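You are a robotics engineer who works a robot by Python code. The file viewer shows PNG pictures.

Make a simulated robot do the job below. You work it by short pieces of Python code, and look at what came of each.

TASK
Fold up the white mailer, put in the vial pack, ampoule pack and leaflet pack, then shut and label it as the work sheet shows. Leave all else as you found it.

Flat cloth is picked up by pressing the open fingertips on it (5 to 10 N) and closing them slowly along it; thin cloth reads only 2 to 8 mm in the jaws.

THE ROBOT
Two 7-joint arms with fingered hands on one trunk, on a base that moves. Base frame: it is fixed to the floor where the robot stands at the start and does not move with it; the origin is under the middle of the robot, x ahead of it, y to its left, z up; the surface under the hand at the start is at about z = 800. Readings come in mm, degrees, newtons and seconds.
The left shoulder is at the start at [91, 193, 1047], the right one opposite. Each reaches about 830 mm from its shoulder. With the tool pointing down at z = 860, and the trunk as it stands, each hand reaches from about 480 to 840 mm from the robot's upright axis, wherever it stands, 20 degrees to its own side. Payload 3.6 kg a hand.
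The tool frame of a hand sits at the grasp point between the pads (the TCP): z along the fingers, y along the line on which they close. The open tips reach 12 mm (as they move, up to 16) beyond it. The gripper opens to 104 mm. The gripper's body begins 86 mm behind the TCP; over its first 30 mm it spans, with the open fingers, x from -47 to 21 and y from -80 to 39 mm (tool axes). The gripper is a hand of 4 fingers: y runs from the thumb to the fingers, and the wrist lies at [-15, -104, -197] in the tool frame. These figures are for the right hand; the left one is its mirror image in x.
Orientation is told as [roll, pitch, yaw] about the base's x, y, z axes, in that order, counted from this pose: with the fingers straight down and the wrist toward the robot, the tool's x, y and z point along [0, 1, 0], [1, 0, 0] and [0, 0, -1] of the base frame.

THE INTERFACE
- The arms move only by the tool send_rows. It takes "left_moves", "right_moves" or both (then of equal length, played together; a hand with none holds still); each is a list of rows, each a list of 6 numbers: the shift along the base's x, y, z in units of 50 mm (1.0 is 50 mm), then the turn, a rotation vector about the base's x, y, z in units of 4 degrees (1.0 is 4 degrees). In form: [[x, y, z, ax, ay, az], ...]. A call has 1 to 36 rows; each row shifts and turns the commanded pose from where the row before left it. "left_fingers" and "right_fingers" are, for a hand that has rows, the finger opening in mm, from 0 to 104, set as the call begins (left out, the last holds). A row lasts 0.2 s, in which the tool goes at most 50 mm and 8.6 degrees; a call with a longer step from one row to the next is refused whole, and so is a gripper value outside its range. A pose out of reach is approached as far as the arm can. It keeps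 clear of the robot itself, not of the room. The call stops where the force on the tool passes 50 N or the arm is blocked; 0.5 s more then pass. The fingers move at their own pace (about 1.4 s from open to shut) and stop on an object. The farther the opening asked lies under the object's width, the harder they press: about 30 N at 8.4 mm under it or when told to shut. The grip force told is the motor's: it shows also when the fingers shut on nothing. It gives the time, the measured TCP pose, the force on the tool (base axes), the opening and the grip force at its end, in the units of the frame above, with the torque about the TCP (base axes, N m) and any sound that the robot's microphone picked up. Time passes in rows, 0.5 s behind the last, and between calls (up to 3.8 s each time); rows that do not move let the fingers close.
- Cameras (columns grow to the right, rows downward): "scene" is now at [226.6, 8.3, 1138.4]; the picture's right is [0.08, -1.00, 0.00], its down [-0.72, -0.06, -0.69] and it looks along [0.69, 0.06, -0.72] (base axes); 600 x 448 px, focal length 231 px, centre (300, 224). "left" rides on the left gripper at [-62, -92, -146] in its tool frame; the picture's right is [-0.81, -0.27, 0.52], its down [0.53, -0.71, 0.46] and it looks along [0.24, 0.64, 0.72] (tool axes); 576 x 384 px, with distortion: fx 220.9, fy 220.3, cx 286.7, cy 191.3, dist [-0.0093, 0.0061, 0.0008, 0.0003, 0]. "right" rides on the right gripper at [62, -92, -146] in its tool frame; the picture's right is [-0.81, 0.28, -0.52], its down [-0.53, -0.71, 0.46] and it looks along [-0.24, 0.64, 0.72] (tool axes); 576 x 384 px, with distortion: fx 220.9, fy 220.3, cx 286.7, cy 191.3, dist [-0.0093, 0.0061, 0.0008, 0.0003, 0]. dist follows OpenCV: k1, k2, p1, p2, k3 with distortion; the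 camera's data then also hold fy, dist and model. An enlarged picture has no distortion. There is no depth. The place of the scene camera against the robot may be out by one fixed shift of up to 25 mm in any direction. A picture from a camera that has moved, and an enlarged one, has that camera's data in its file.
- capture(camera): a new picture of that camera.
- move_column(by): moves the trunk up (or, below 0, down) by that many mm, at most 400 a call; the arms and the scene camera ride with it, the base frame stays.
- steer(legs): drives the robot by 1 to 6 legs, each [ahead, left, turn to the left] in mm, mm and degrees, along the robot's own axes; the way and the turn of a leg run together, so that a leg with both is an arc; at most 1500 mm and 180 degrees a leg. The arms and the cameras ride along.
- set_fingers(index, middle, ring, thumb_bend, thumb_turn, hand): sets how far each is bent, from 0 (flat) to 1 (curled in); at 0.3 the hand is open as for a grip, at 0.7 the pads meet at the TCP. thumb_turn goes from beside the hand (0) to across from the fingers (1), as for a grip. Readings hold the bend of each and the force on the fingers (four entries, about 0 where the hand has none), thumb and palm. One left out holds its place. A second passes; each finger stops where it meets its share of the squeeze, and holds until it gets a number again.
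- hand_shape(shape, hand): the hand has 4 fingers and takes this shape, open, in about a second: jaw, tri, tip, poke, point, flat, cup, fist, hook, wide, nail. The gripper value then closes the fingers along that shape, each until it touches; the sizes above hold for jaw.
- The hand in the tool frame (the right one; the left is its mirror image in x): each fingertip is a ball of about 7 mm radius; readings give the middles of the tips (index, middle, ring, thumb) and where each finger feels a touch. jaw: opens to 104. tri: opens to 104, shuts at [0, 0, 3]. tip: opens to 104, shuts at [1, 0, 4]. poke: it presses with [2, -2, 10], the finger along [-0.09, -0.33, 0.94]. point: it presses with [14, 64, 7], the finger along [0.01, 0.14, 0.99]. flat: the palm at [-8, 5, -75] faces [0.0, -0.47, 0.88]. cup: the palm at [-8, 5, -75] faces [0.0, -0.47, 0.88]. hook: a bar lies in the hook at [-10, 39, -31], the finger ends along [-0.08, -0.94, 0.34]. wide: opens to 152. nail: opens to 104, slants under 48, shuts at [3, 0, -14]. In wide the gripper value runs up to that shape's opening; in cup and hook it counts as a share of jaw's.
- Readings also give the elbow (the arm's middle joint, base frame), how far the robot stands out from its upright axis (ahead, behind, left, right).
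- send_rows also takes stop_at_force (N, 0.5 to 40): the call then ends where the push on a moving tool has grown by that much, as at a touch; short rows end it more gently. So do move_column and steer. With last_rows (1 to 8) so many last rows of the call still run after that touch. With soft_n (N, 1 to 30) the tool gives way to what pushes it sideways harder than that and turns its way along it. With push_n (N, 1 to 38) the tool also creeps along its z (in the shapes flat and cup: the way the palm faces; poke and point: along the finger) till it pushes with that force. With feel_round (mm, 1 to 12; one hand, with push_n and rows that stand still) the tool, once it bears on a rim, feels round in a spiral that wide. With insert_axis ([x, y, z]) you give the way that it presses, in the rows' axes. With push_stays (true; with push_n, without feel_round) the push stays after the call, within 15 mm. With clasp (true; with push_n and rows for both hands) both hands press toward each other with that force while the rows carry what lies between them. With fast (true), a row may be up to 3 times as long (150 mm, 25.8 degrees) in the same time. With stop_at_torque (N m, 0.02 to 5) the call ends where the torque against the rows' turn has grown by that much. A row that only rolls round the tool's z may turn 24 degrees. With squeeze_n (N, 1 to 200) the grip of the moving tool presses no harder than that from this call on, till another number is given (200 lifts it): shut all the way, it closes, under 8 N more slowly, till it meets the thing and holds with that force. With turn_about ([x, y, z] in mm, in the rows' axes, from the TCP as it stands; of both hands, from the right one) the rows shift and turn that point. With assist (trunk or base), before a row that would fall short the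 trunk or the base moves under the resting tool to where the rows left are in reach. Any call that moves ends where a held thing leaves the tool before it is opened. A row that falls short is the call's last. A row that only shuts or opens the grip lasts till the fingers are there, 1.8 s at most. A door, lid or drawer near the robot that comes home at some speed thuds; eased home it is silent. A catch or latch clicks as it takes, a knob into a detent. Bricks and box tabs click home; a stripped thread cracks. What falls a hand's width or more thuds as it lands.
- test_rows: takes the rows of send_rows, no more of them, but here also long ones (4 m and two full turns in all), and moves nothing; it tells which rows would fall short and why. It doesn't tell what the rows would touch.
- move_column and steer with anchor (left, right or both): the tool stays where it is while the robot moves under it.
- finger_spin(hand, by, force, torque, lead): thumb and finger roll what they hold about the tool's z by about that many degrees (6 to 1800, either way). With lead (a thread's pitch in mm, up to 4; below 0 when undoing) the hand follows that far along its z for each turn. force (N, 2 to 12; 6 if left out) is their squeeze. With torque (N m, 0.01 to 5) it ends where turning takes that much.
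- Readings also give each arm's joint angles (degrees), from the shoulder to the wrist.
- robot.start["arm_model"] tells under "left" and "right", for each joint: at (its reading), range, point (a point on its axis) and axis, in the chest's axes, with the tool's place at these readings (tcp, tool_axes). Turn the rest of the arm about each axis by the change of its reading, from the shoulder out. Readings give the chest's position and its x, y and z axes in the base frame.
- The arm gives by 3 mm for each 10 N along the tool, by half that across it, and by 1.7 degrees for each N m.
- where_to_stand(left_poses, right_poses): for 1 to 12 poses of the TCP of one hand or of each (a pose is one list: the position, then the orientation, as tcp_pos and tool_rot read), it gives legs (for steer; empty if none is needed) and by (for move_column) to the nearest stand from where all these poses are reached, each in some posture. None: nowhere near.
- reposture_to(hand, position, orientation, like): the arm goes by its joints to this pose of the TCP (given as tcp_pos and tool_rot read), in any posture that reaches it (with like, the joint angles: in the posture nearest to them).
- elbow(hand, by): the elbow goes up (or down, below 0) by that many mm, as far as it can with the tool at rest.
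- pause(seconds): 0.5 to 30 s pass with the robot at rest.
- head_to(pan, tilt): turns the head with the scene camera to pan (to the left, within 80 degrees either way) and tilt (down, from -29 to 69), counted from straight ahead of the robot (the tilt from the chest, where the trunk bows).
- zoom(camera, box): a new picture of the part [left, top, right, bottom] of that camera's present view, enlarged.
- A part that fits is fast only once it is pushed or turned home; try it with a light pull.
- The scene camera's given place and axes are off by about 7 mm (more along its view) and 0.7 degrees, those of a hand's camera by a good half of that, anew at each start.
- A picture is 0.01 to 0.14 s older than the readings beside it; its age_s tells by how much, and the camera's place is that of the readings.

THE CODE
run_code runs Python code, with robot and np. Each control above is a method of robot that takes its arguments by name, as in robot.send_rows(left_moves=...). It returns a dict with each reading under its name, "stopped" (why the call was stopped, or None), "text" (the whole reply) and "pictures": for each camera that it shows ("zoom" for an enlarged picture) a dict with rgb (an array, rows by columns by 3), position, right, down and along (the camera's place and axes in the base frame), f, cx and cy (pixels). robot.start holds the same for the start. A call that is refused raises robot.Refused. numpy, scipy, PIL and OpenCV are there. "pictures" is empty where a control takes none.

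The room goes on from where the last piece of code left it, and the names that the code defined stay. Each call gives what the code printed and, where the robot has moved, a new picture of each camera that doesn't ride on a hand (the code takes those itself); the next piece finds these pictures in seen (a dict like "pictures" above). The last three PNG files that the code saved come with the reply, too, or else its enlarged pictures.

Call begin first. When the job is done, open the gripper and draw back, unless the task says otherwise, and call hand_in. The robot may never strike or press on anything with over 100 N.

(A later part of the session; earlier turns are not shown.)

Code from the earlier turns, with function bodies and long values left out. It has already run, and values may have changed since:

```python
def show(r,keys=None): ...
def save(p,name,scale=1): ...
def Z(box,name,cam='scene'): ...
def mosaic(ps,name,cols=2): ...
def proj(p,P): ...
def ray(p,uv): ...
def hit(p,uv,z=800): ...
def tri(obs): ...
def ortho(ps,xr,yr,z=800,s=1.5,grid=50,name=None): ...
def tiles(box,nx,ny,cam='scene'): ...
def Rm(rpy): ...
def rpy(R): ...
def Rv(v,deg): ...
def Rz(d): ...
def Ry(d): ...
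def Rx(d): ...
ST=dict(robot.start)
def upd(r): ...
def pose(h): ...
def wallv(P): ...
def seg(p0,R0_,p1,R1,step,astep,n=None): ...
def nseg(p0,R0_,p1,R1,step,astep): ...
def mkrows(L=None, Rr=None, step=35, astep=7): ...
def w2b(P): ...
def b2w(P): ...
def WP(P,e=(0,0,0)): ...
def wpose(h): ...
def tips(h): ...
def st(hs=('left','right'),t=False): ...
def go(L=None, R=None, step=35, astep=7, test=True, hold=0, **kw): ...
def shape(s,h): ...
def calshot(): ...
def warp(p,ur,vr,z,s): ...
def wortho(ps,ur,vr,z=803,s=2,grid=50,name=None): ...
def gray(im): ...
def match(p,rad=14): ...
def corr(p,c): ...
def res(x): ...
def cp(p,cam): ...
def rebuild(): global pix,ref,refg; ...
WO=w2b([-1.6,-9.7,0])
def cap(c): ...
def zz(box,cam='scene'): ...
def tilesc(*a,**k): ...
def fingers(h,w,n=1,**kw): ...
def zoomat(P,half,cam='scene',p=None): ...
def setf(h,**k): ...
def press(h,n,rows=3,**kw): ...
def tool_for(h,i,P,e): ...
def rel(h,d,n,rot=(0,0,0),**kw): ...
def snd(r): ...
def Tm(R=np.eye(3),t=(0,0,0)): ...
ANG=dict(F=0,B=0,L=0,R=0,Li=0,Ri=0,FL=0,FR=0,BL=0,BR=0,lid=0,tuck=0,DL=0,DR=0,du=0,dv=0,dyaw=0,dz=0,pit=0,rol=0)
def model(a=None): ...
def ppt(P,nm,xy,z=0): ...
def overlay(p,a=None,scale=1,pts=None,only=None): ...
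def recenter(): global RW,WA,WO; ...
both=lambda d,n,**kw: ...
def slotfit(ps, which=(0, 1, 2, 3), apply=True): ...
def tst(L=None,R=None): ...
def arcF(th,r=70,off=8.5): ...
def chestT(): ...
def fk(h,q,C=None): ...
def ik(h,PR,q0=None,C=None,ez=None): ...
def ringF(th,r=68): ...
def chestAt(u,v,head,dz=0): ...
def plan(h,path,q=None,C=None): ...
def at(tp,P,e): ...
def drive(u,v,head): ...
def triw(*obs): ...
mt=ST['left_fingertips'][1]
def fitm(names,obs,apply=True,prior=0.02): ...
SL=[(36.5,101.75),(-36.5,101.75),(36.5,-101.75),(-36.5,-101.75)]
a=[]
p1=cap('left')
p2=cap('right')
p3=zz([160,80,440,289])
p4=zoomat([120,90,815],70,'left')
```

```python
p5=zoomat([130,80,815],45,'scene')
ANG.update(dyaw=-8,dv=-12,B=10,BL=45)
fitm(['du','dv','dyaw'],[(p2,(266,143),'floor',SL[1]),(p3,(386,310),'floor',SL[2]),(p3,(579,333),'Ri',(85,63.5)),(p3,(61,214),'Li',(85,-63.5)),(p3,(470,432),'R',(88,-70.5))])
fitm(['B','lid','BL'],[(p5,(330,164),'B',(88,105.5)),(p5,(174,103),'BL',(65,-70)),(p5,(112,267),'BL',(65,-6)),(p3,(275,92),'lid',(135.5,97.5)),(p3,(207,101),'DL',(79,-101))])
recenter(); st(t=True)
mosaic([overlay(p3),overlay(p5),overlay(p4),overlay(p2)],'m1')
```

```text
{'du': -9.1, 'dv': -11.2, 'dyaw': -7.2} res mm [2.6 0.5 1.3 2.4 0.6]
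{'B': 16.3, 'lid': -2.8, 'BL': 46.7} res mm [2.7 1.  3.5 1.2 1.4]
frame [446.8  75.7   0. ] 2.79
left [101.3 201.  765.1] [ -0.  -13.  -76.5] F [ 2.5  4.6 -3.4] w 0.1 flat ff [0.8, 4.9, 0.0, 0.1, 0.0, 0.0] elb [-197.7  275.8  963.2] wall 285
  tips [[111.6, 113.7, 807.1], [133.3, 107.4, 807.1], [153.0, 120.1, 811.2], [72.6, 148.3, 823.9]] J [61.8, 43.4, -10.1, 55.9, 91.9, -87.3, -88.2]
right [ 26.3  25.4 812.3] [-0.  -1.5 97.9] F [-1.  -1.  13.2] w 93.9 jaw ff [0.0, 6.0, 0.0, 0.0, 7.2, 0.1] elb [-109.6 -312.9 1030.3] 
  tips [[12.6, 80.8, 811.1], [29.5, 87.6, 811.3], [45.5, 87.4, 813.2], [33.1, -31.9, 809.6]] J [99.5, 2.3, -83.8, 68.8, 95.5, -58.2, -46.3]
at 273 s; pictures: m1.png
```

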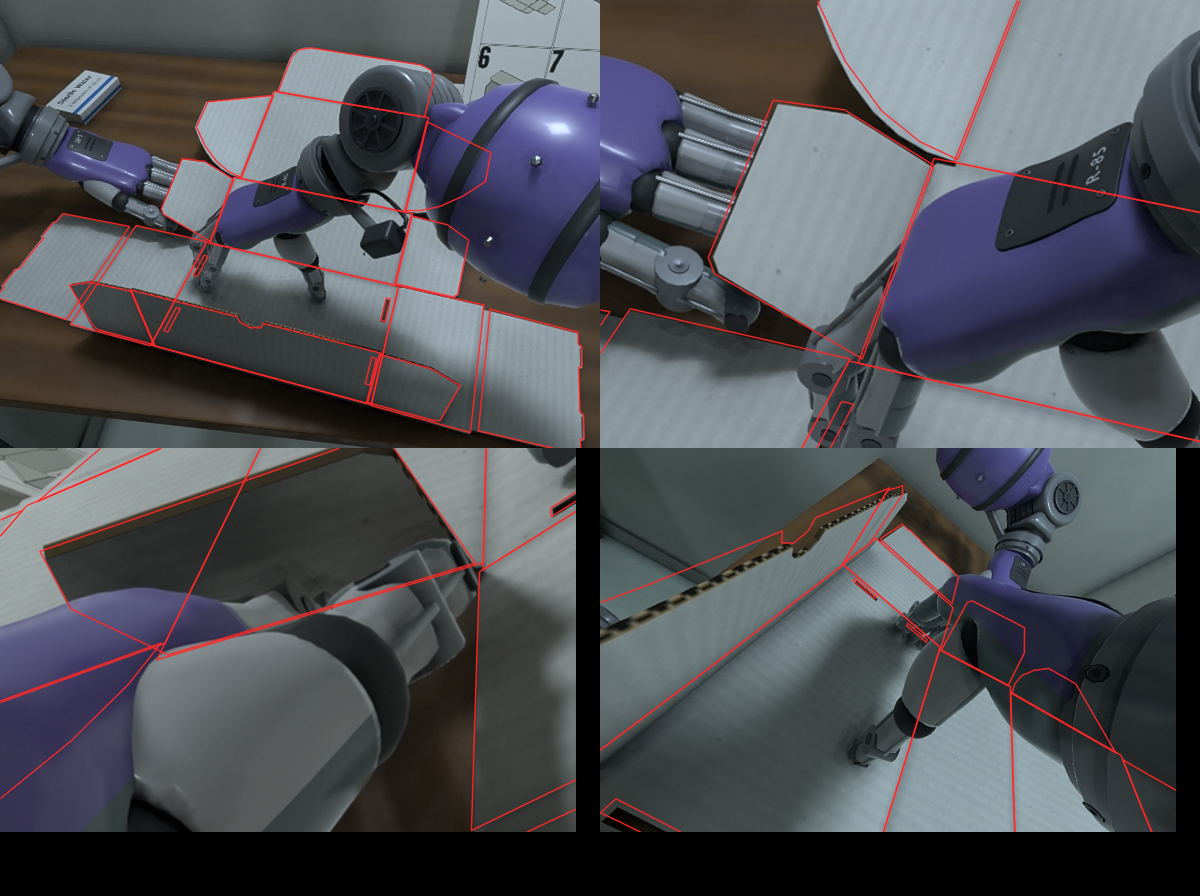

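```python
press('right',22,5,push_stays=True); st(['right'])
for P in ([135,102,813],[135,96,817],[134,90,822]):
    go(L=at(mt,P,(0,-14,-80)),step=3); st(['left'],t=True)
p2=cap('right');p3=zz([160,80,440,289]); st(['right'])
mosaic([overlay(p3,dict(B=25)),overlay(cap('left'),dict(B=25))],'m1')
```

```text
right [ 26.6  24.8 812.5] [-0.2 -1.6 97.6] F [-1.5 -5.1 22.1] w 92.3 jaw ff [0.0, 11.9, 0.0, 0.0, 10.3, 0.1] elb [-111.7 -313.8 1028.8] 
left [107.2 196.7 767.4] [  0.  -13.8 -80.4] F [ 0.3  5.5 -5.9] w 96.2 flat ff [8.5, 1.2, 0.1, 0.1, 0.0, 0.0] elb [-175.9  268.2  967.6] wall 274
  tips [[108.6, 110.4, 810.0], [134.2, 104.5, 803.8], [153.2, 113.1, 814.8], [74.0, 147.5, 826.9]] J [67.2, 41.7, -12.4, 49.0, 91.1, -91.0, -93.1]
left [108.7 193.8 772.3] [ -0.  -13.6 -80. ] F [ 1.2  8.5 -7.7] w 96.2 flat ff [10.7, 0.0, 0.1, 0.0, 0.0, 0.0] elb [-178.4  267.7  964.7] wall 274
  tips [[113.9, 106.0, 817.5], [135.5, 99.9, 811.2], [155.3, 110.4, 819.3], [75.9, 144.2, 831.6]] J [66.6, 41.8, -12.1, 51.5, 91.0, -90.4, -91.0]
left [105.8 181.1 782.6] [  0.2 -15.1 -80.3] F [ 0.2  2.8 -0.6] w 0.1 flat ff [0.0, 2.6, 0.0, 0.0, 0.1, 0.1] elb [-185.5  269.4  962.2] wall 277
  tips [[107.0, 90.5, 837.6], [133.0, 89.5, 822.6], [151.7, 98.6, 832.1], [72.3, 133.1, 842.9]] J [65.0, 41.7, -10.9, 54.9, 92.4, -90.3, -89.0]
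right [ 27.7  27.6 811.9] [-0.3 -2.  97.3] F [-0.6 -1.6 21.9] w 94.0 jaw ff [0.1, 12.1, 0.0, 0.1, 10.3, 0.0] elb [-111.7 -313.8 1028.8]
at 281 s; pictures: scene, m1.png
```

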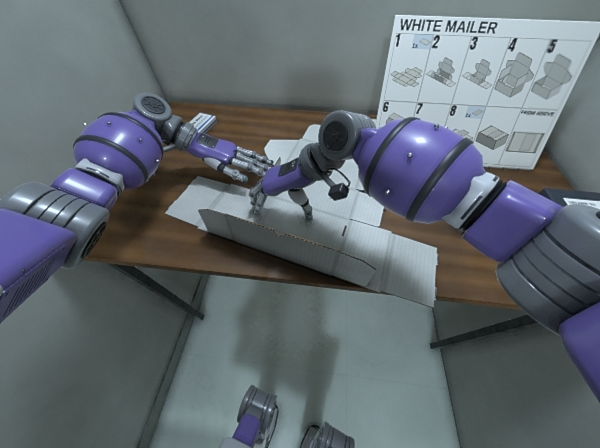

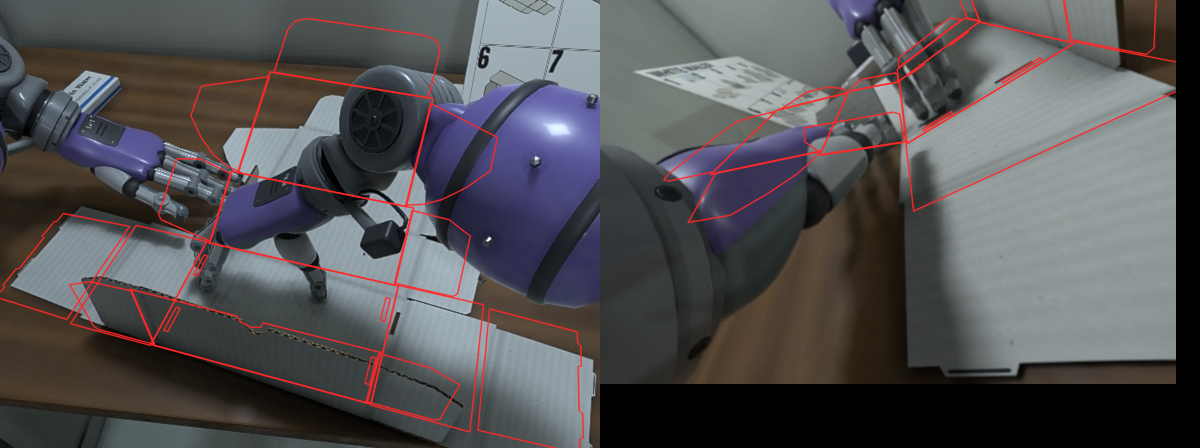

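```python
go(L=[at(mt,[134,150,835],(0,-8,-80)),at(mt,[110,190,900],(0,0,-70))],step=15)
go(R=[([27,27,850],(0,0,97)),([10,0,925],(0,0,85)),([-60,-170,960],(0,0,60))],step=20)
p1=cap('left');p2=cap('right');p3=zz([140,80,470,326]); st()
save(p3,'z',2)
```

```text
left [ 65.9 284.7 878.9] [ -0.2  -0.3 -70. ] F [0.6 0.1 0.4] w 96.0 flat ff [0.0, 0.0, 0.0, 0.1, 0.2, 0.0] elb [-233.2  339.5 1016.3] wall 354
right [ -61.8 -169.2  950. ] [ 0.5  0.6 59.8] F [-0.2 -0.1 -0.7] w 103.1 jaw ff [0.1, 0.0, 0.0, 0.1, 0.0, 0.0] elb [-200.4 -536.5 1113.6]
at 290 s; pictures: scene, z.png
```

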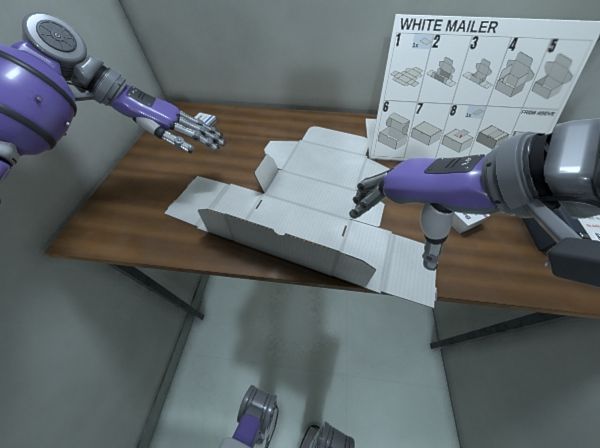

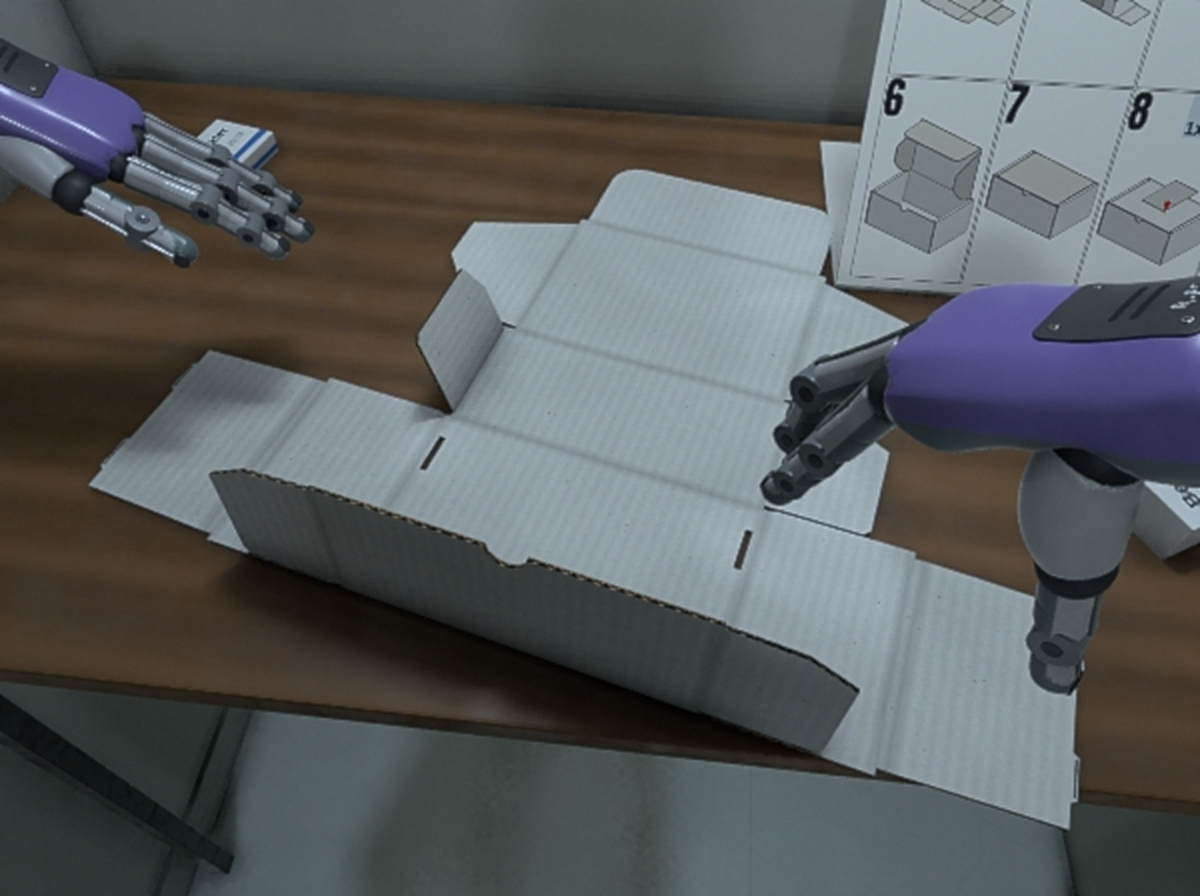

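```python
ANG.update(B=1,lid=0,BL=55,F=93)
fitm(['du','dv','dyaw'],[(p3,(216.5,226.5),'floor',SL[0]),(p3,(371.5,275),'floor',SL[2]),(p3,(105,176),'Li',(85,-63.5)),(p3,(535,413),'Ri',(85,-63.5))]); slotfit([p1,p2,p3]); recenter()
fitm(['F','BL'],[(p3,(255,282),'F',(76,0)),(p3,(233,135),'BL',(65,-70)),(p3,(208,169),'BL',(65,-6))])
def Tf(P): P=np.array(P,float); return np.array([P[0]*np.cos(np.radians(12))+P[1]*np.sin(np.radians(12)),wallv(P)])
print('box T',Tf(WO))
fingers('right',50,3)
go(R=[([-62,0,935],(0,2,5))],step=25); go(R=[([-64,0,925],(0,2,0))]); go(R=([-65,0,858],(0,2,0)),step=15)
fingers('right',0,6,squeeze_n=25); st(['right'],t=True)
```

```text
{'du': -5.5, 'dv': -9.9, 'dyaw': -4.2} res mm [0.3 1.2 0.3 0.5]
slots 7 pose [-4.1 -8.9 -4.8] rms 1.77
frame [443.1  66.6   0. ] -1.99
{'F': 93.6, 'BL': 75.3} res mm [3.2 3.6 5.1]
box T [447.3 -27. ]
right [-63.9   0.9 857.4] [0.1 1.7 0.1] F [-0.7  1.5 -1.2] w 0.0 jaw ff [11.9, 5.9, 5.2, 0.0, 22.9, 0.0] elb [ -73.6 -287.2 1067.3] 
  tips [[-60.8, 5.6, 854.4], [-60.2, -10.0, 854.7], [-60.5, -27.2, 856.5], [-72.0, 0.9, 855.1]] J [107.9, -2.2, -96.6, 112.4, 43.4, -102.8, 110.4]
at 300 s; pictures: scene
```

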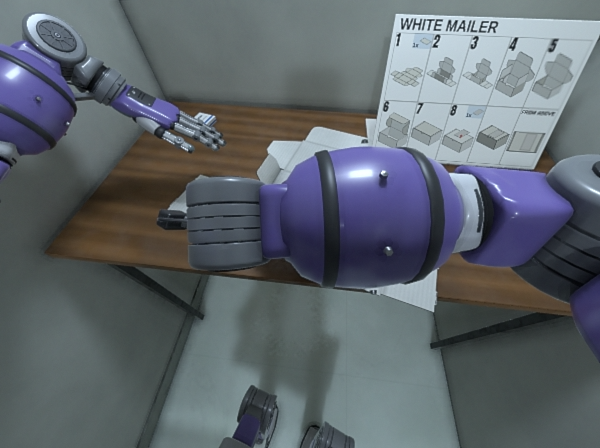

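```python
go(L=at(mt,[90,170,975],(0,5,-60)))
go(R=([-63,1,885],(0,2,0)),step=6)
WO=np.array([445.,94.6,0]); WA=15.; RW=Rz(WA)
go(R=([-63,1,885],(0,2,0)),step=4,astep=1.5)
go(R=([-58,1,930],(0,0,0)),step=6); st(t=True)
p1=cap('left');p2=cap('right')
ANG.update(dz=58,pit=9,B=3,lid=3,tuck=3,du=5)
mosaic([overlay(p1),overlay(p2)],'m1'); save(p1,'z',2)
```

```text
left [ 92.2 211.9 963.7] [  0.1   5.  -76.9] F [0.2 0.5 0.4] w 96.0 flat ff [0.0, 0.1, 0.0, 0.0, 0.0, 0.0] elb [-162.3  375.5 1044.6] wall 367
  tips [[102.8, 114.1, 980.6], [126.4, 109.2, 972.8], [145.5, 121.0, 979.6], [65.8, 144.3, 1006.1]] J [63.3, 65.7, -6.5, 91.9, 93.5, -96.7, -45.8]
right [-57.8   2.2 929.7] [ 0.2 -0.4 -0. ] F [ 0.1  0.3 -0.4] w 0.0 jaw ff [14.0, 6.3, 2.1, 0.0, 22.2, 0.0] elb [-161.8 -302.6 1113.2] 
  tips [[-52.6, 8.1, 926.1], [-54.8, -8.5, 925.5], [-55.7, -24.8, 929.5], [-64.6, 2.8, 927.5]] J [115.3, 1.2, -88.6, 116.2, 48.7, -96.5, 93.2]
at 307 s; pictures: scene, m1.png, z.png
```

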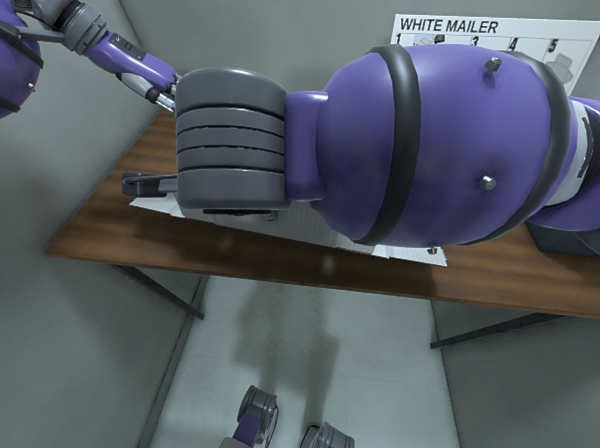

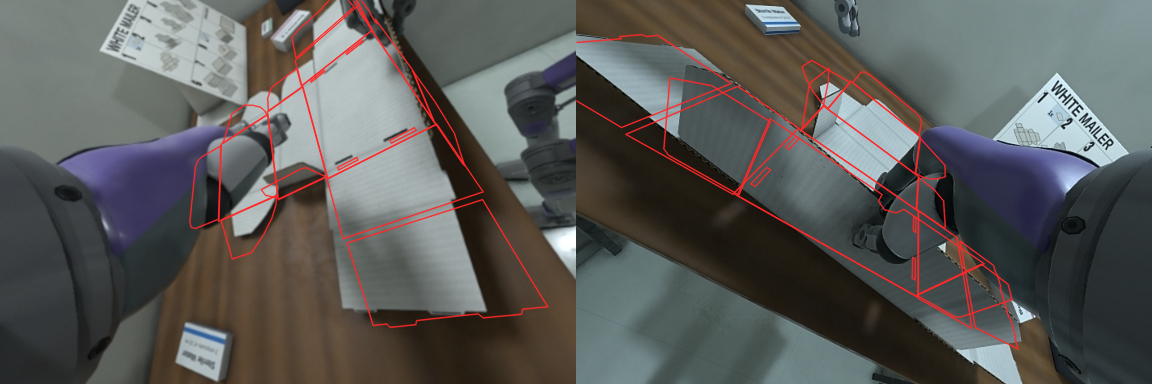

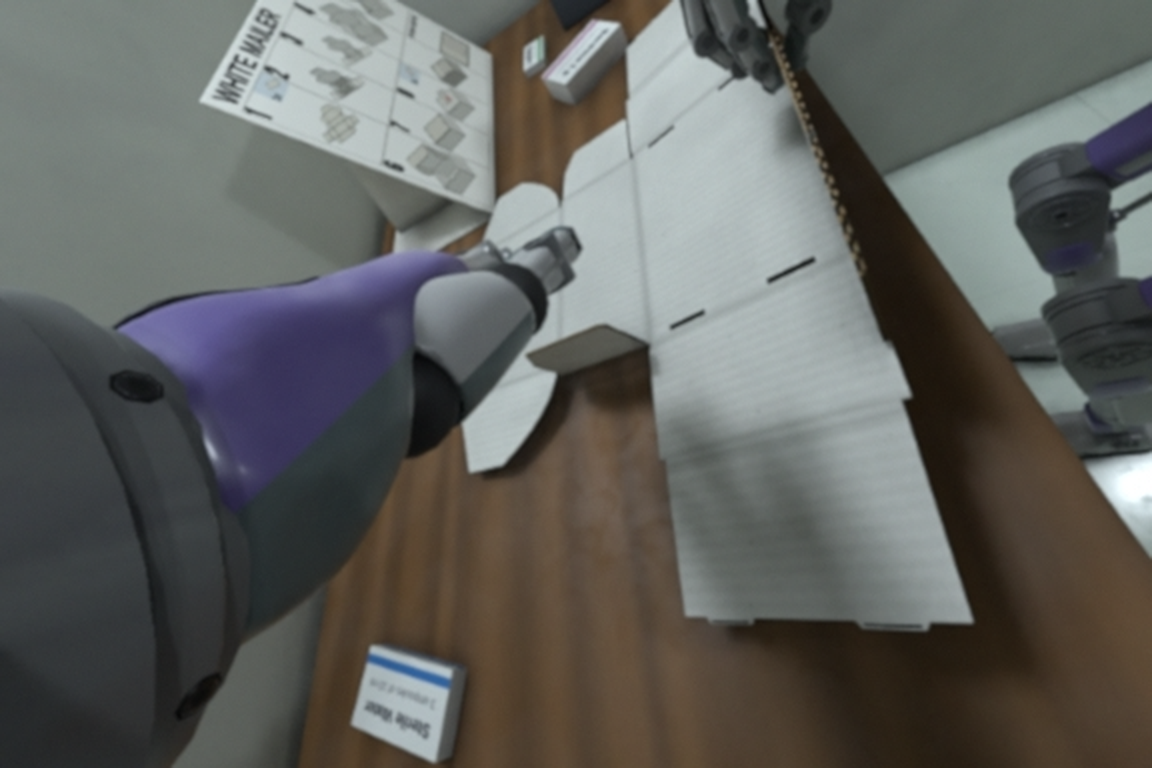

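```python
h=lambda x,y:(x/2,y/2)
obs=[(p1,h(687,320),'floor',SL[0]),(p1,h(791,270),'floor',SL[1]),(p1,h(661,137),'floor',SL[2]),(p1,h(727,84),'floor',SL[3]),(p1,h(911,398),'L',(88,70.5)),(p1,h(662,459),'L',(88,-70.5)),(p1,h(556,374),'B',(88,105.5)),(p1,h(469,473),'DL',(79,-101)),(p1,h(503,467),'DL',(79,-60)),(p2,(246,83),'DL',(79,-101)),(p2,(108,66),'FL',(65,70)),(p2,(104,153),'FL',(65,6))]
fitm(['du','dv','dyaw','dz','pit','rol','B','lid','L','F'],obs,prior=0.1)
P=model(); print('B corners',ppt(P,'B',(0,105)),ppt(P,'B',(88,105)),'tuck',ppt(P,'tuck',(81,0)))
mosaic([overlay(p1),overlay(p2)],'m1')
```

```text
{'du': -3.2, 'dv': -8.7, 'dyaw': -7.7, 'dz': 53.0, 'pit': 14.3, 'rol': 0.0, 'B': 8.7, 'lid': -3.4, 'L': -1.1, 'F': 81.9} res mm [ 0.1  1.   2.7  5.7  1.9  0.7  0.3  3.1  0.3 14.1  3.9 12.8]
B corners [ 77.6  86.3 837.8] [164.4  74.6 829.1] tuck [362.7 -58.2 799.1]
at 307 s; pictures: m1.png
```

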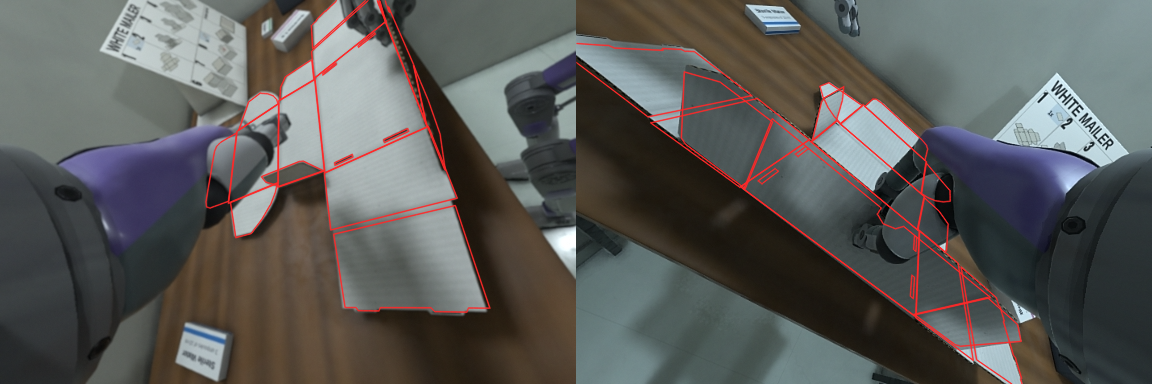

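```python
go(R=([-52,0,945],(0,0,10)),step=4,astep=1.5); st(['right'])
p1=cap('left'); ANG.update(dyaw=0,dv=0,dz=65,du=3,pit=17)
go(L=[at(mt,[150,190,930],(0,5,-80)),at(mt,[152,160,811],(0,-5,-90))],step=15); st(t=True)
p3=cap('left'); p2=cap('right')
mosaic([overlay(p1),overlay(p2),p3,zoomat([140,120,825],90,'left')],'m1')
```

```text
right [-52.6  -0.5 946.1] [ 0.  -0.1  9.9] F [ 0.5 -0.2 -0.8] w 0.0 jaw ff [14.8, 6.2, 2.0, 0.1, 22.9, 0.0] elb [-163.7 -320.  1127.1] 
left [142.  263.3 784.9] [ -0.2  -5.  -90.2] F [-0.4 -0.1 -0.9] w 96.0 flat ff [0.1, 0.0, 0.1, 0.0, 0.0, 0.0] elb [-125.9  316.7  997.1] wall 310
  tips [[130.0, 170.1, 818.6], [151.8, 158.7, 812.5], [173.1, 166.9, 817.8], [101.1, 211.9, 837.2]] J [70.4, 50.7, -13.4, 42.9, 88.1, -95.5, -98.0]
right [-53.   -0.4 946.4] [ 0.1 -0.1 10.1] F [ 0.5 -0.6  0.9] w 0.0 jaw ff [15.5, 6.4, 2.0, 0.0, 23.5, 0.1] elb [-166.4 -321.6 1123.6] 
  tips [[-49.1, 5.3, 942.0], [-48.2, -10.4, 942.2], [-45.6, -26.8, 946.0], [-61.5, -2.0, 943.4]] J [118.2, 4.8, -86.7, 116.8, 52.6, -89.0, 82.6]
at 313 s; pictures: scene, m1.png
```

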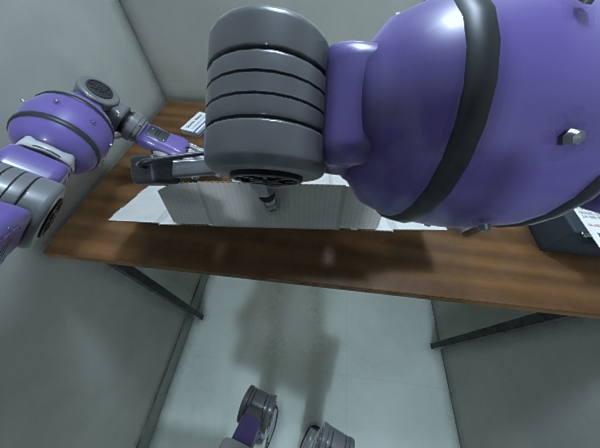

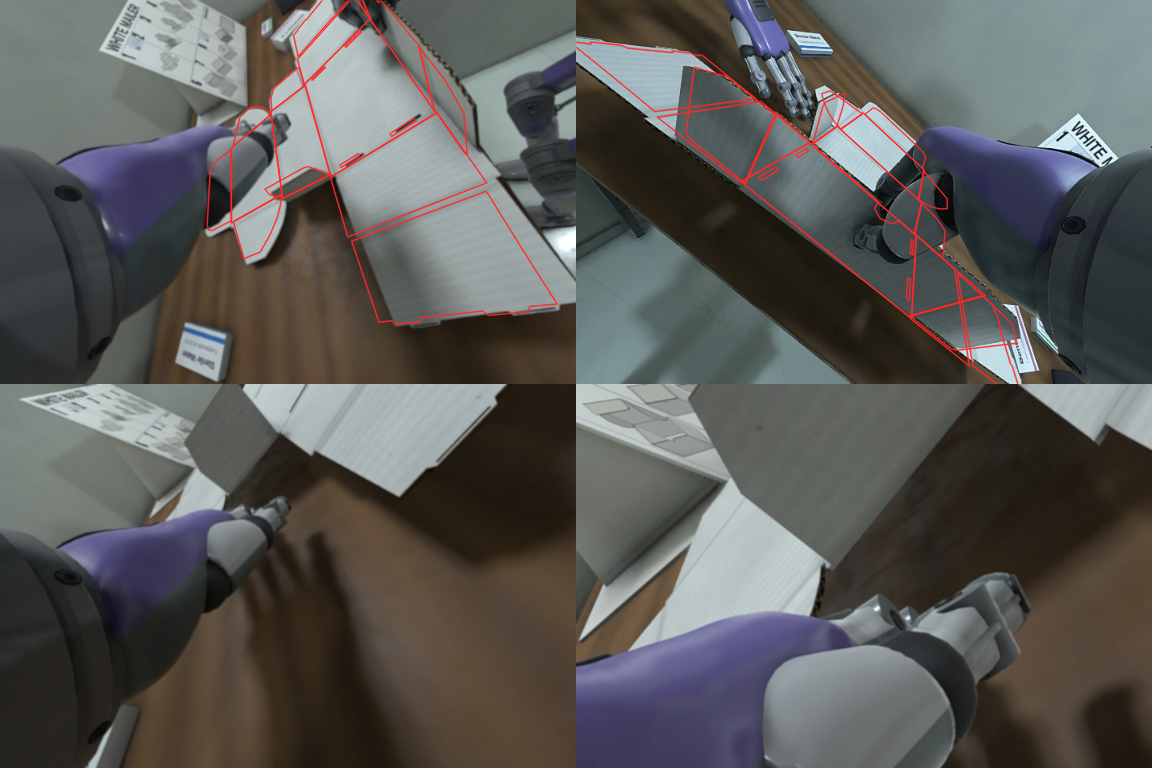

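```python
go(L=[at(mt,[138,150,810],(0,-8,-90)),at(mt,[138,66,809.5],(0,-11,-90))],step=8); st(['left'],t=True)
a=[cap('left')]
go(R=([-63,0,861],(0,2,4)),step=5,hold=3); st(t=True); print(ST['right_mean force'],ST['left_mean force'])
a+=[cap('left'),cap('right')]
mosaic(a,'m1',cols=3)
```

```text
left [126.6 167.5 769.2] [  0.2 -10.9 -89.7] F [-0.3  0.5  0. ] w 96.0 flat ff [0.0, 0.0, 0.6, 0.0, 0.0, 0.0] elb [-149.3  306.8  960.2] wall 299
  tips [[115.2, 78.2, 812.2], [137.1, 66.4, 807.5], [159.4, 76.1, 811.3], [85.8, 121.4, 826.3]] J [59.0, 46.1, -10.4, 60.6, 93.0, -87.2, -86.6]
left [126.7 167.7 768.9] [  0.3 -10.9 -89.8] F [-0.9 -0.2 -1.2] w 0.1 flat ff [0.1, 0.1, 0.0, 0.0, 1.1, 0.0] elb [-149.3  306.8  960.2] wall 299
  tips [[115.7, 79.8, 807.7], [137.4, 66.6, 808.0], [159.3, 77.5, 810.6], [85.9, 120.2, 825.3]] J [58.9, 46.1, -10.4, 60.6, 92.9, -87.1, -86.6]
right [-62.1   2.1 863. ] [-0.5  2.   4.1] F [0.2 0.3 0.9] w 0.0 jaw ff [17.2, 3.8, 2.8, 0.1, 23.7, 0.1] elb [-166.6 -308.8 1075. ] 
  tips [[-58.4, 9.0, 858.9], [-58.0, -7.3, 860.0], [-58.5, -26.4, 864.5], [-70.7, 1.4, 860.3]] J [108.8, 2.6, -95.7, 114.2, 41.9, -89.6, 90.2]
[0.04, -0.25, 1.04] [-0.09, 0.72, -1.41]
at 321 s; pictures: scene, m1.png
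```

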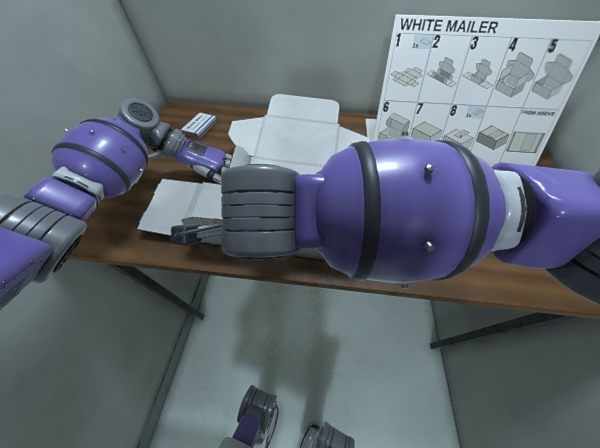

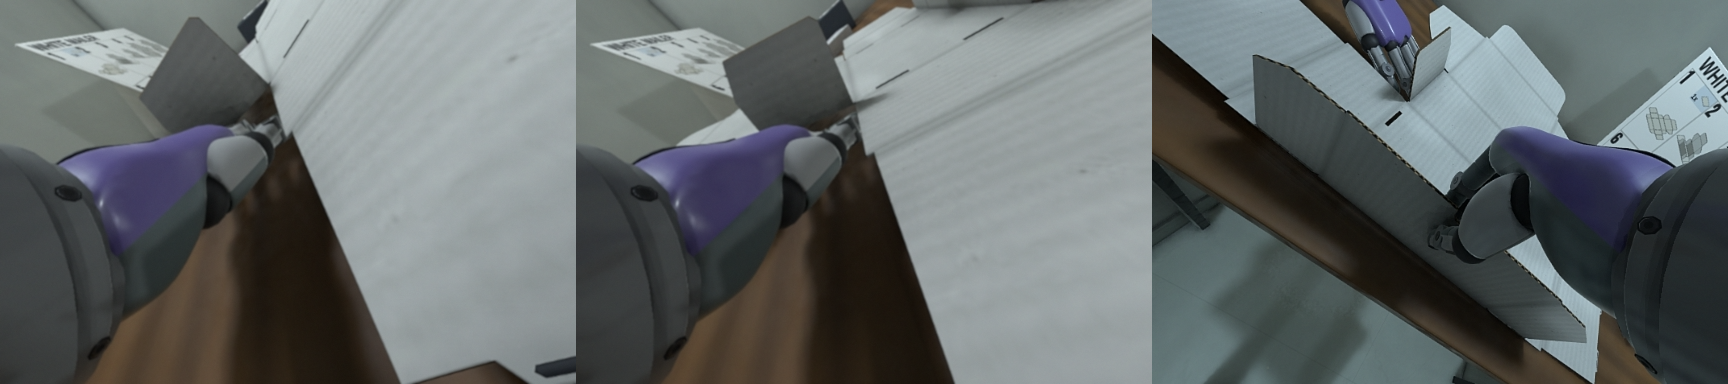

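```python
go(L=at(mt,[149,62,809.5],(0,-11,-92)),step=4); st(['left'],t=True)
fingers('right',60,5,squeeze_n=200)
go(R=[([-64,0,930],(0,0,5)),([-10,-20,935],(0,0,70))],step=20); fingers('right',104,3)
p2=cap('right'); p3=zz([150,80,430,289]); ANG.update(du=0,dv=0,dyaw=0,dz=8,pit=-5,rol=3,B=8,lid=0,F=93,L=0)
mosaic([overlay(p2),overlay(p3)],'m1'); st(t=True)
```

```text
left [142.5 161.1 770.5] [ -0.2 -10.9 -92.2] F [-0.1  1.2 -0.9] w 0.1 flat ff [0.1, 1.0, 0.1, 0.1, 0.1, 0.1] elb [-127.2  292.1  968.9] wall 285
  tips [[128.0, 73.8, 809.3], [149.4, 61.0, 809.9], [171.4, 69.5, 811.9], [100.7, 115.8, 827.1]] J [66.3, 43.7, -13.7, 52.3, 90.8, -90.2, -90.7]
left [142.3 161.6 772. ] [ -0.1 -10.9 -92.2] F [-0.4 -1.1  0.4] w 0.1 flat ff [0.0, 0.0, 0.1, 0.0, 0.1, 0.0] elb [-125.2  288.8  968.6] wall 282
  tips [[127.8, 74.2, 810.8], [149.9, 61.0, 810.8], [171.2, 70.0, 813.5], [99.3, 117.2, 828.7]] J [66.2, 43.7, -13.6, 52.5, 90.9, -90.2, -90.6]
right [-10.8 -19.9 934.8] [ 0.4  0.2 70.2] F [ 0.1  0.1 -0.2] w 98.6 jaw ff [0.0, 0.1, 0.0, 0.0, 0.0, 0.0] elb [-181.8 -371.  1108.8] 
  tips [[3.3, 36.2, 931.9], [19.0, 32.2, 930.7], [35.6, 27.3, 933.9], [-31.3, -74.8, 932.8]] J [114.3, 14.0, -84.2, 96.4, 89.6, -58.4, -7.6]
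at 329 s; pictures: scene, m1.png
```

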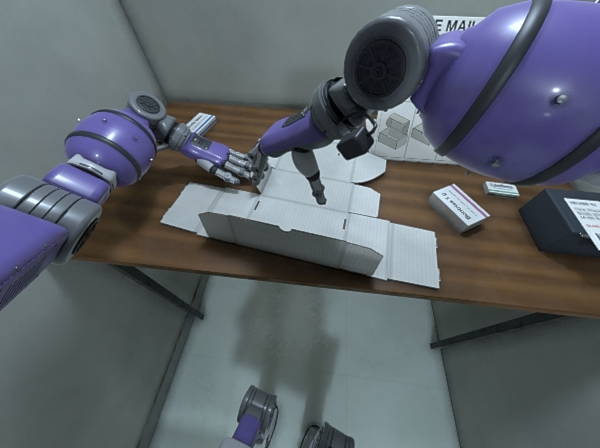

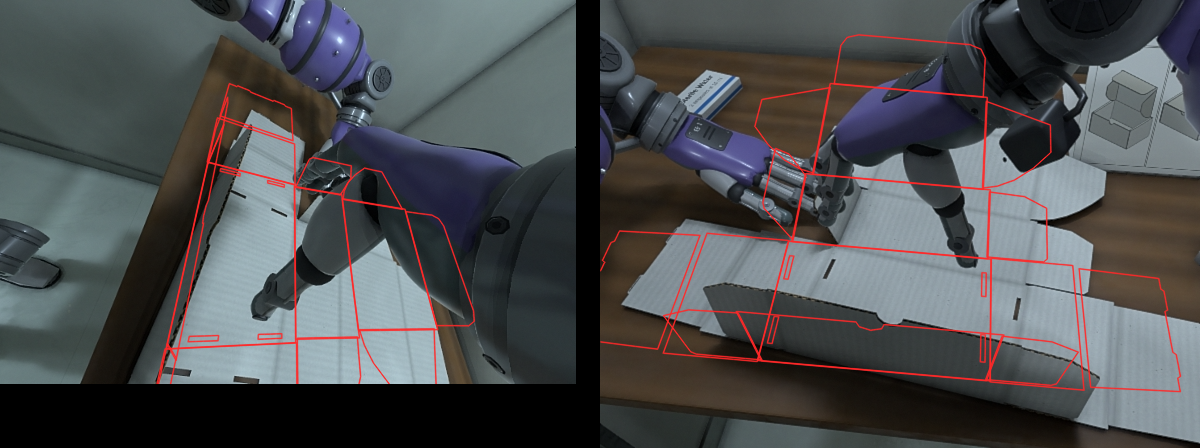

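```python
go(L=[at(mt,[140,120,830],(0,-5,-90)),at(mt,[110,170,930],(0,0,-80))],step=15)
shape('tip','left'); fingers('left',50,3); print(ST['left_fingertips'])
go(R=([-40,-120,960],(0,0,60)))
p1=cap('left');p2=cap('right');p3=zz([150,80,450,304])
ANG.update(du=-5,dv=-40,dyaw=-6,dz=0,pit=0,rol=0,B=0,lid=0,F=93,L=0,BL=78)
slotfit([p1,p2,p3]); slotfit([p1,p2,p3]); recenter(); print('box T',Tf(WO))
mosaic([overlay(p1),overlay(p3)],'m1')
```

```text
[[0.0, 31.4, 4.3], [9.5, -4.7, -47.1], [24.3, -6.9, -55.6], [0.1, -33.4, 2.8]]
few slots 0
few slots 0
frame [450.5  54.7   0. ] 9.0
box T [452.  -40.2]
at 337 s; pictures: scene, m1.png
```

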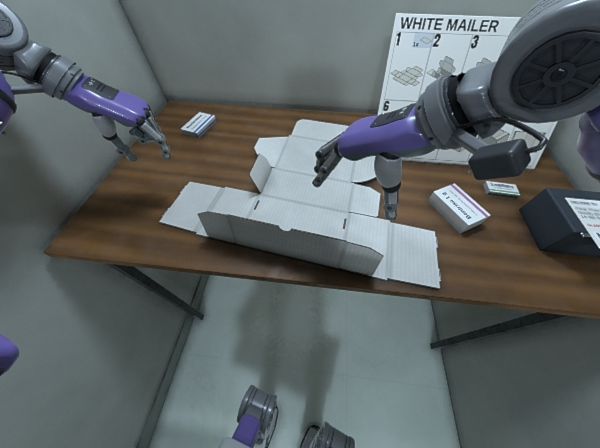

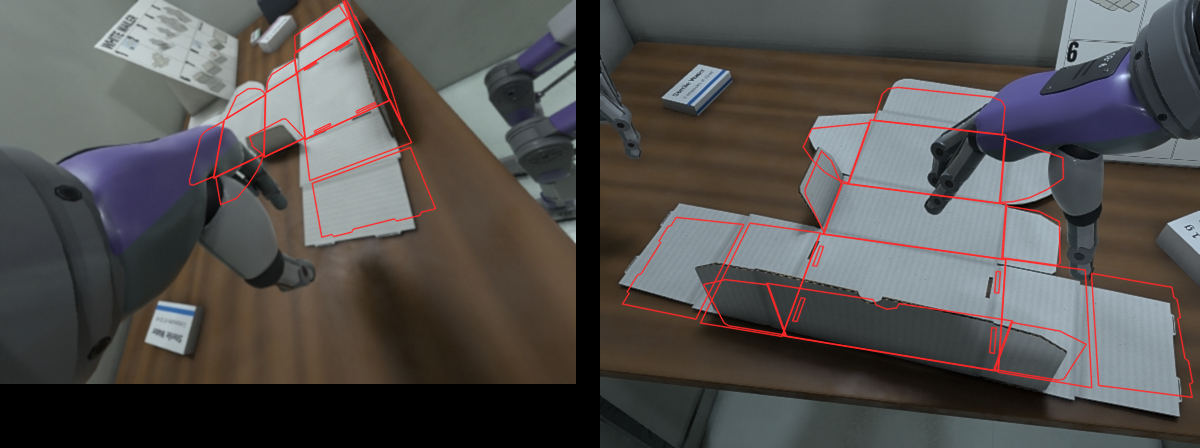

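```python
fitm(['du','dv','dyaw'],[(p3,(213.5,250),'floor',SL[0]),(p3,(389,287),'floor',SL[2]),(p3,(80,204),'Li',(85,-63.5)),(p3,(579,416),'Ri',(85,-63.5)),(p1,(305,246),'Li',(85,-63.5)),(p1,(415,228),'Li',(85,63.5))])
slotfit([p1,p2,p3]); recenter(); print('box T',Tf(WO))
fitm(['F','BL'],[(p3,(272,304),'F',(76,0)),(p3,(96,266),'FL',(65,70)),(p3,(466,349),'FR',(65,-70)),(p3,(215,148),'BL',(65,-70)),(p3,(198,181),'BL',(65,-6)),(p1,(280,124),'BL',(65,-6)),(p1,(245,140),'BL',(65,-70))])
mosaic([overlay(p1),overlay(p3)],'m1'); P=model(); print(ppt(P,'BL',(42,-58)))
```

```text
{'du': 0.8, 'dv': 11.1, 'dyaw': -4.5} res mm [0.9 0.8 1.2 2.2 1.6 1. ]
slots 6 pose [ 1.4 10.4 -4.4] rms 1.09
frame [450.3  65.2   0. ] 4.6
box T [454.  -29.9]
{'F': 95.6, 'BL': 73.1} res mm [2.4 1.2 1.2 6.6 2.4 5.9 3.3]
[127.5 116.7 842.2]
at 337 s; pictures: m1.png
```

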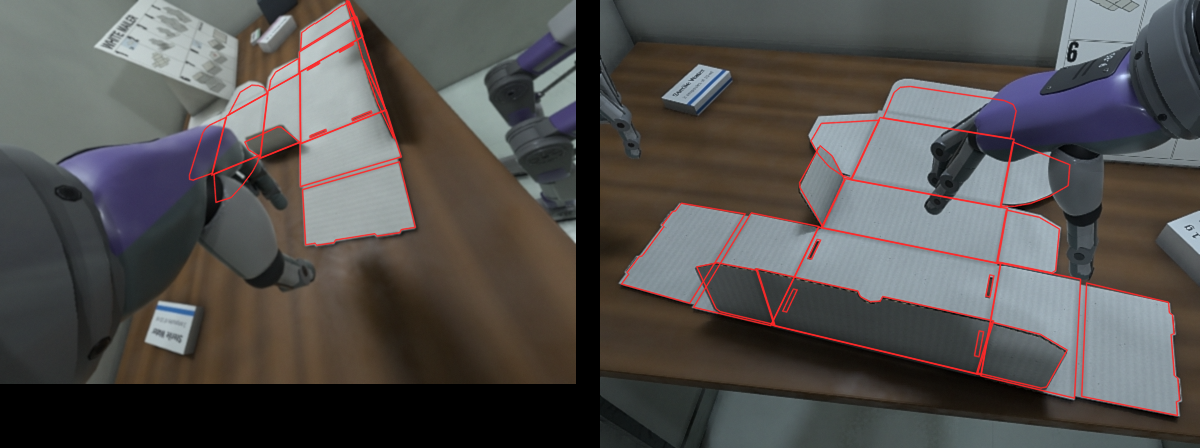

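```python
ANG['B']=3
def goc(L=None,R=None,**k):
    go(L=L,R=R,**k)
    l=(L[-1] if isinstance(L,list) else L); r_=(R[-1] if isinstance(R,list) else R)
    bad=[np.linalg.norm(wpose(h)[0]-np.array(x[0]))>2 for h,x in(('left',l),('right',r_)) if x is not None]
    if any(bad) and not ST.get('stopped'): go(L=l,R=r_,test=False)
goc(R=[([8,-22,930],(0,-1.5,85)),([8,-22,821],(0,-1.5,85))],step=25)
press('right',20,8,push_stays=True); st(['right'],t=True)
def earP(th): return ppt(model(dict(B=th)),'BL',(42,-57))
eE=(0,-12,-90); tp=[0,0,3.5]
goc(L=[at(tp,earP(3)+[0,15,70],eE),at(tp,earP(3),eE)],step=15); st(['left'],t=True)
a=[cap('left')]
fingers('left',0,6,squeeze_n=9); st(['left'],t=True)
a.append(cap('left'))
go(L=[at(tp,earP(t),eE) for t in (10,20,30)],step=4,hold=3); st(t=True); print(ST['left_mean force'])
a+=[cap('left'),overlay(zz([150,60,450,284]),dict(B=30))]
mosaic(a,'m1')
```

```text
right [  8.5 -21.  812.1] [-0.5 -2.3 85.3] F [-2.9 -4.6 21.7] w 103.7 jaw ff [0.0, 12.1, 0.0, 0.0, 9.4, 0.1] elb [-137.3 -379.4 1034. ] 
  tips [[7.6, 36.8, 811.7], [24.6, 35.3, 810.9], [41.1, 36.6, 814.3], [4.1, -81.7, 808.0]] J [100.0, 16.8, -87.4, 87.8, 88.2, -50.1, -28.9]
left [125.5 118.3 849.5] [ -0.2 -12.2 -89.8] F [0.8 0.  0.4] w 50.8 tip ff [0.1, 0.0, 0.0, 0.1, 0.0, 0.1] elb [-145.9  265.9  980.2] wall 253
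  tips [[125.6, 86.7, 851.9], [135.1, 132.9, 894.5], [149.9, 136.9, 902.3], [125.5, 150.4, 839.7]] J [74.9, 39.2, -19.8, 62.8, 91.5, -94.1, -78.0]
left [125.2 118.7 849.4] [ -0.2 -12.3 -89.8] F [-0.9 -0.4  0.2] w 0.1 tip ff [8.6, 0.0, 0.0, 0.0, 8.0, 0.1] elb [-143.3  267.2  980.1] wall 254
  tips [[123.2, 113.4, 846.8], [135.0, 133.3, 904.2], [149.6, 137.9, 911.0], [124.7, 126.3, 844.6]] J [74.8, 39.2, -19.7, 62.8, 91.5, -94.1, -78.0]
left [100.  116.4 866.6] [  0.3 -11.4 -90. ] F [ 4.3  0.1 -1.6] w 0.1 tip ff [7.6, 0.0, 0.0, 0.1, 7.4, 0.0] elb [-168.5  282.5  972.3] wall 272
  tips [[98.7, 109.2, 864.1], [108.6, 129.9, 924.2], [124.2, 133.2, 930.9], [100.3, 122.9, 862.2]] J [69.8, 42.7, -17.1, 74.4, 93.6, -93.9, -71.6]
right [  8.7 -20.6 811.7] [-0.5 -2.3 85.4] F [-2.6 -1.1 21.2] w 96.8 jaw ff [0.0, 11.3, 0.0, 0.1, 9.6, 0.1] elb [-139.8 -379.2 1037.4] 
  tips [[7.6, 37.2, 811.3], [24.8, 37.5, 809.8], [41.1, 37.0, 813.9], [3.6, -79.8, 808.8]] J [100.1, 16.6, -87.3, 87.8, 88.3, -50.2, -29.0]
[4.45, -0.6, -1.48]
at 354 s; pictures: scene, m1.png
```

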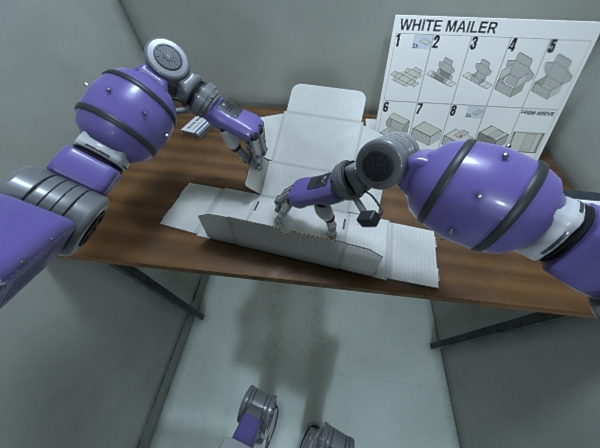

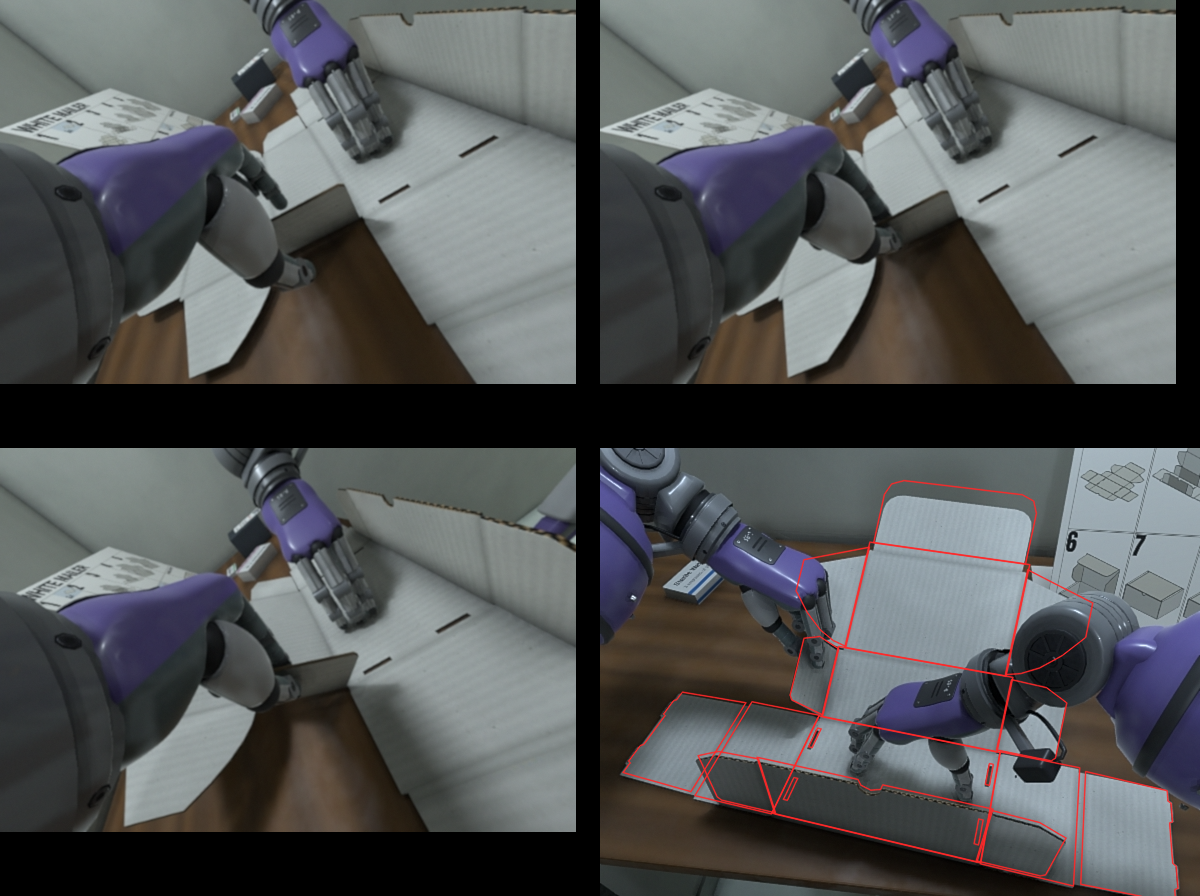

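```python
go(L=[at(tp,earP(t),eE) for t in (40,50,60)],step=4,hold=3); st(['left'],t=True); print(ST['left_mean force'])
go(L=[at(tp,earP(t),eE) for t in (70,82)],step=4,hold=3); st(['left'],t=True); print(ST['left_mean force'])
a=[cap('left'),overlay(zz([130,20,450,259]),dict(B=82))]
go(L=[at(tp,earP(t),eE) for t in (70,60,52)],step=5,hold=3); st(['left'],t=True); print(ST['left_mean force'])
fingers('left',45,4,squeeze_n=200)
a+=[cap('left'),overlay(zz([130,20,450,259]),dict(B=45))]
mosaic(a,'m1')
```

```text
left [ 64.9 119.  875.5] [  0.2 -12.2 -89.9] F [ 4.8 -1.4 -2.6] w 0.1 tip ff [7.6, 0.0, 0.1, 0.1, 7.3, 0.0] elb [-198.5  310.9  966.8] wall 304
  tips [[63.5, 112.0, 872.8], [73.6, 133.4, 932.9], [89.2, 136.8, 939.5], [64.9, 124.8, 870.8]] J [61.6, 46.9, -12.6, 86.0, 97.1, -92.5, -66.7]
[4.53, -1.01, -2.6]
left [ 35.4 117.2 868.6] [  0.  -12.4 -90.4] F [ 5.  -1.4 -1.3] w 0.1 tip ff [8.1, 0.1, 0.0, 0.0, 8.0, 0.0] elb [-224.6  324.   966.4] wall 320
  tips [[34.0, 110.1, 865.9], [44.5, 131.7, 925.9], [60.1, 134.9, 932.4], [35.5, 123.0, 863.8]] J [55.1, 50.0, -10.8, 92.8, 99.7, -89.5, -65.3]
[4.44, -0.94, -1.76]
left [ 71.8 116.9 873.7] [ -0.2 -11.8 -89.9] F [0.1 0.2 1. ] w 0.1 tip ff [9.7, 0.0, 0.0, 0.1, 9.3, 0.1] elb [-189.7  302.4  971.3] wall 294
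  tips [[71.3, 111.9, 870.5], [81.0, 130.9, 931.1], [96.6, 134.2, 937.6], [71.5, 124.2, 869.1]] J [64.3, 46.5, -15.0, 83.3, 97.1, -92.6, -67.2]
[0.39, 0.08, 0.89]
at 368 s; pictures: scene, m1.png
```

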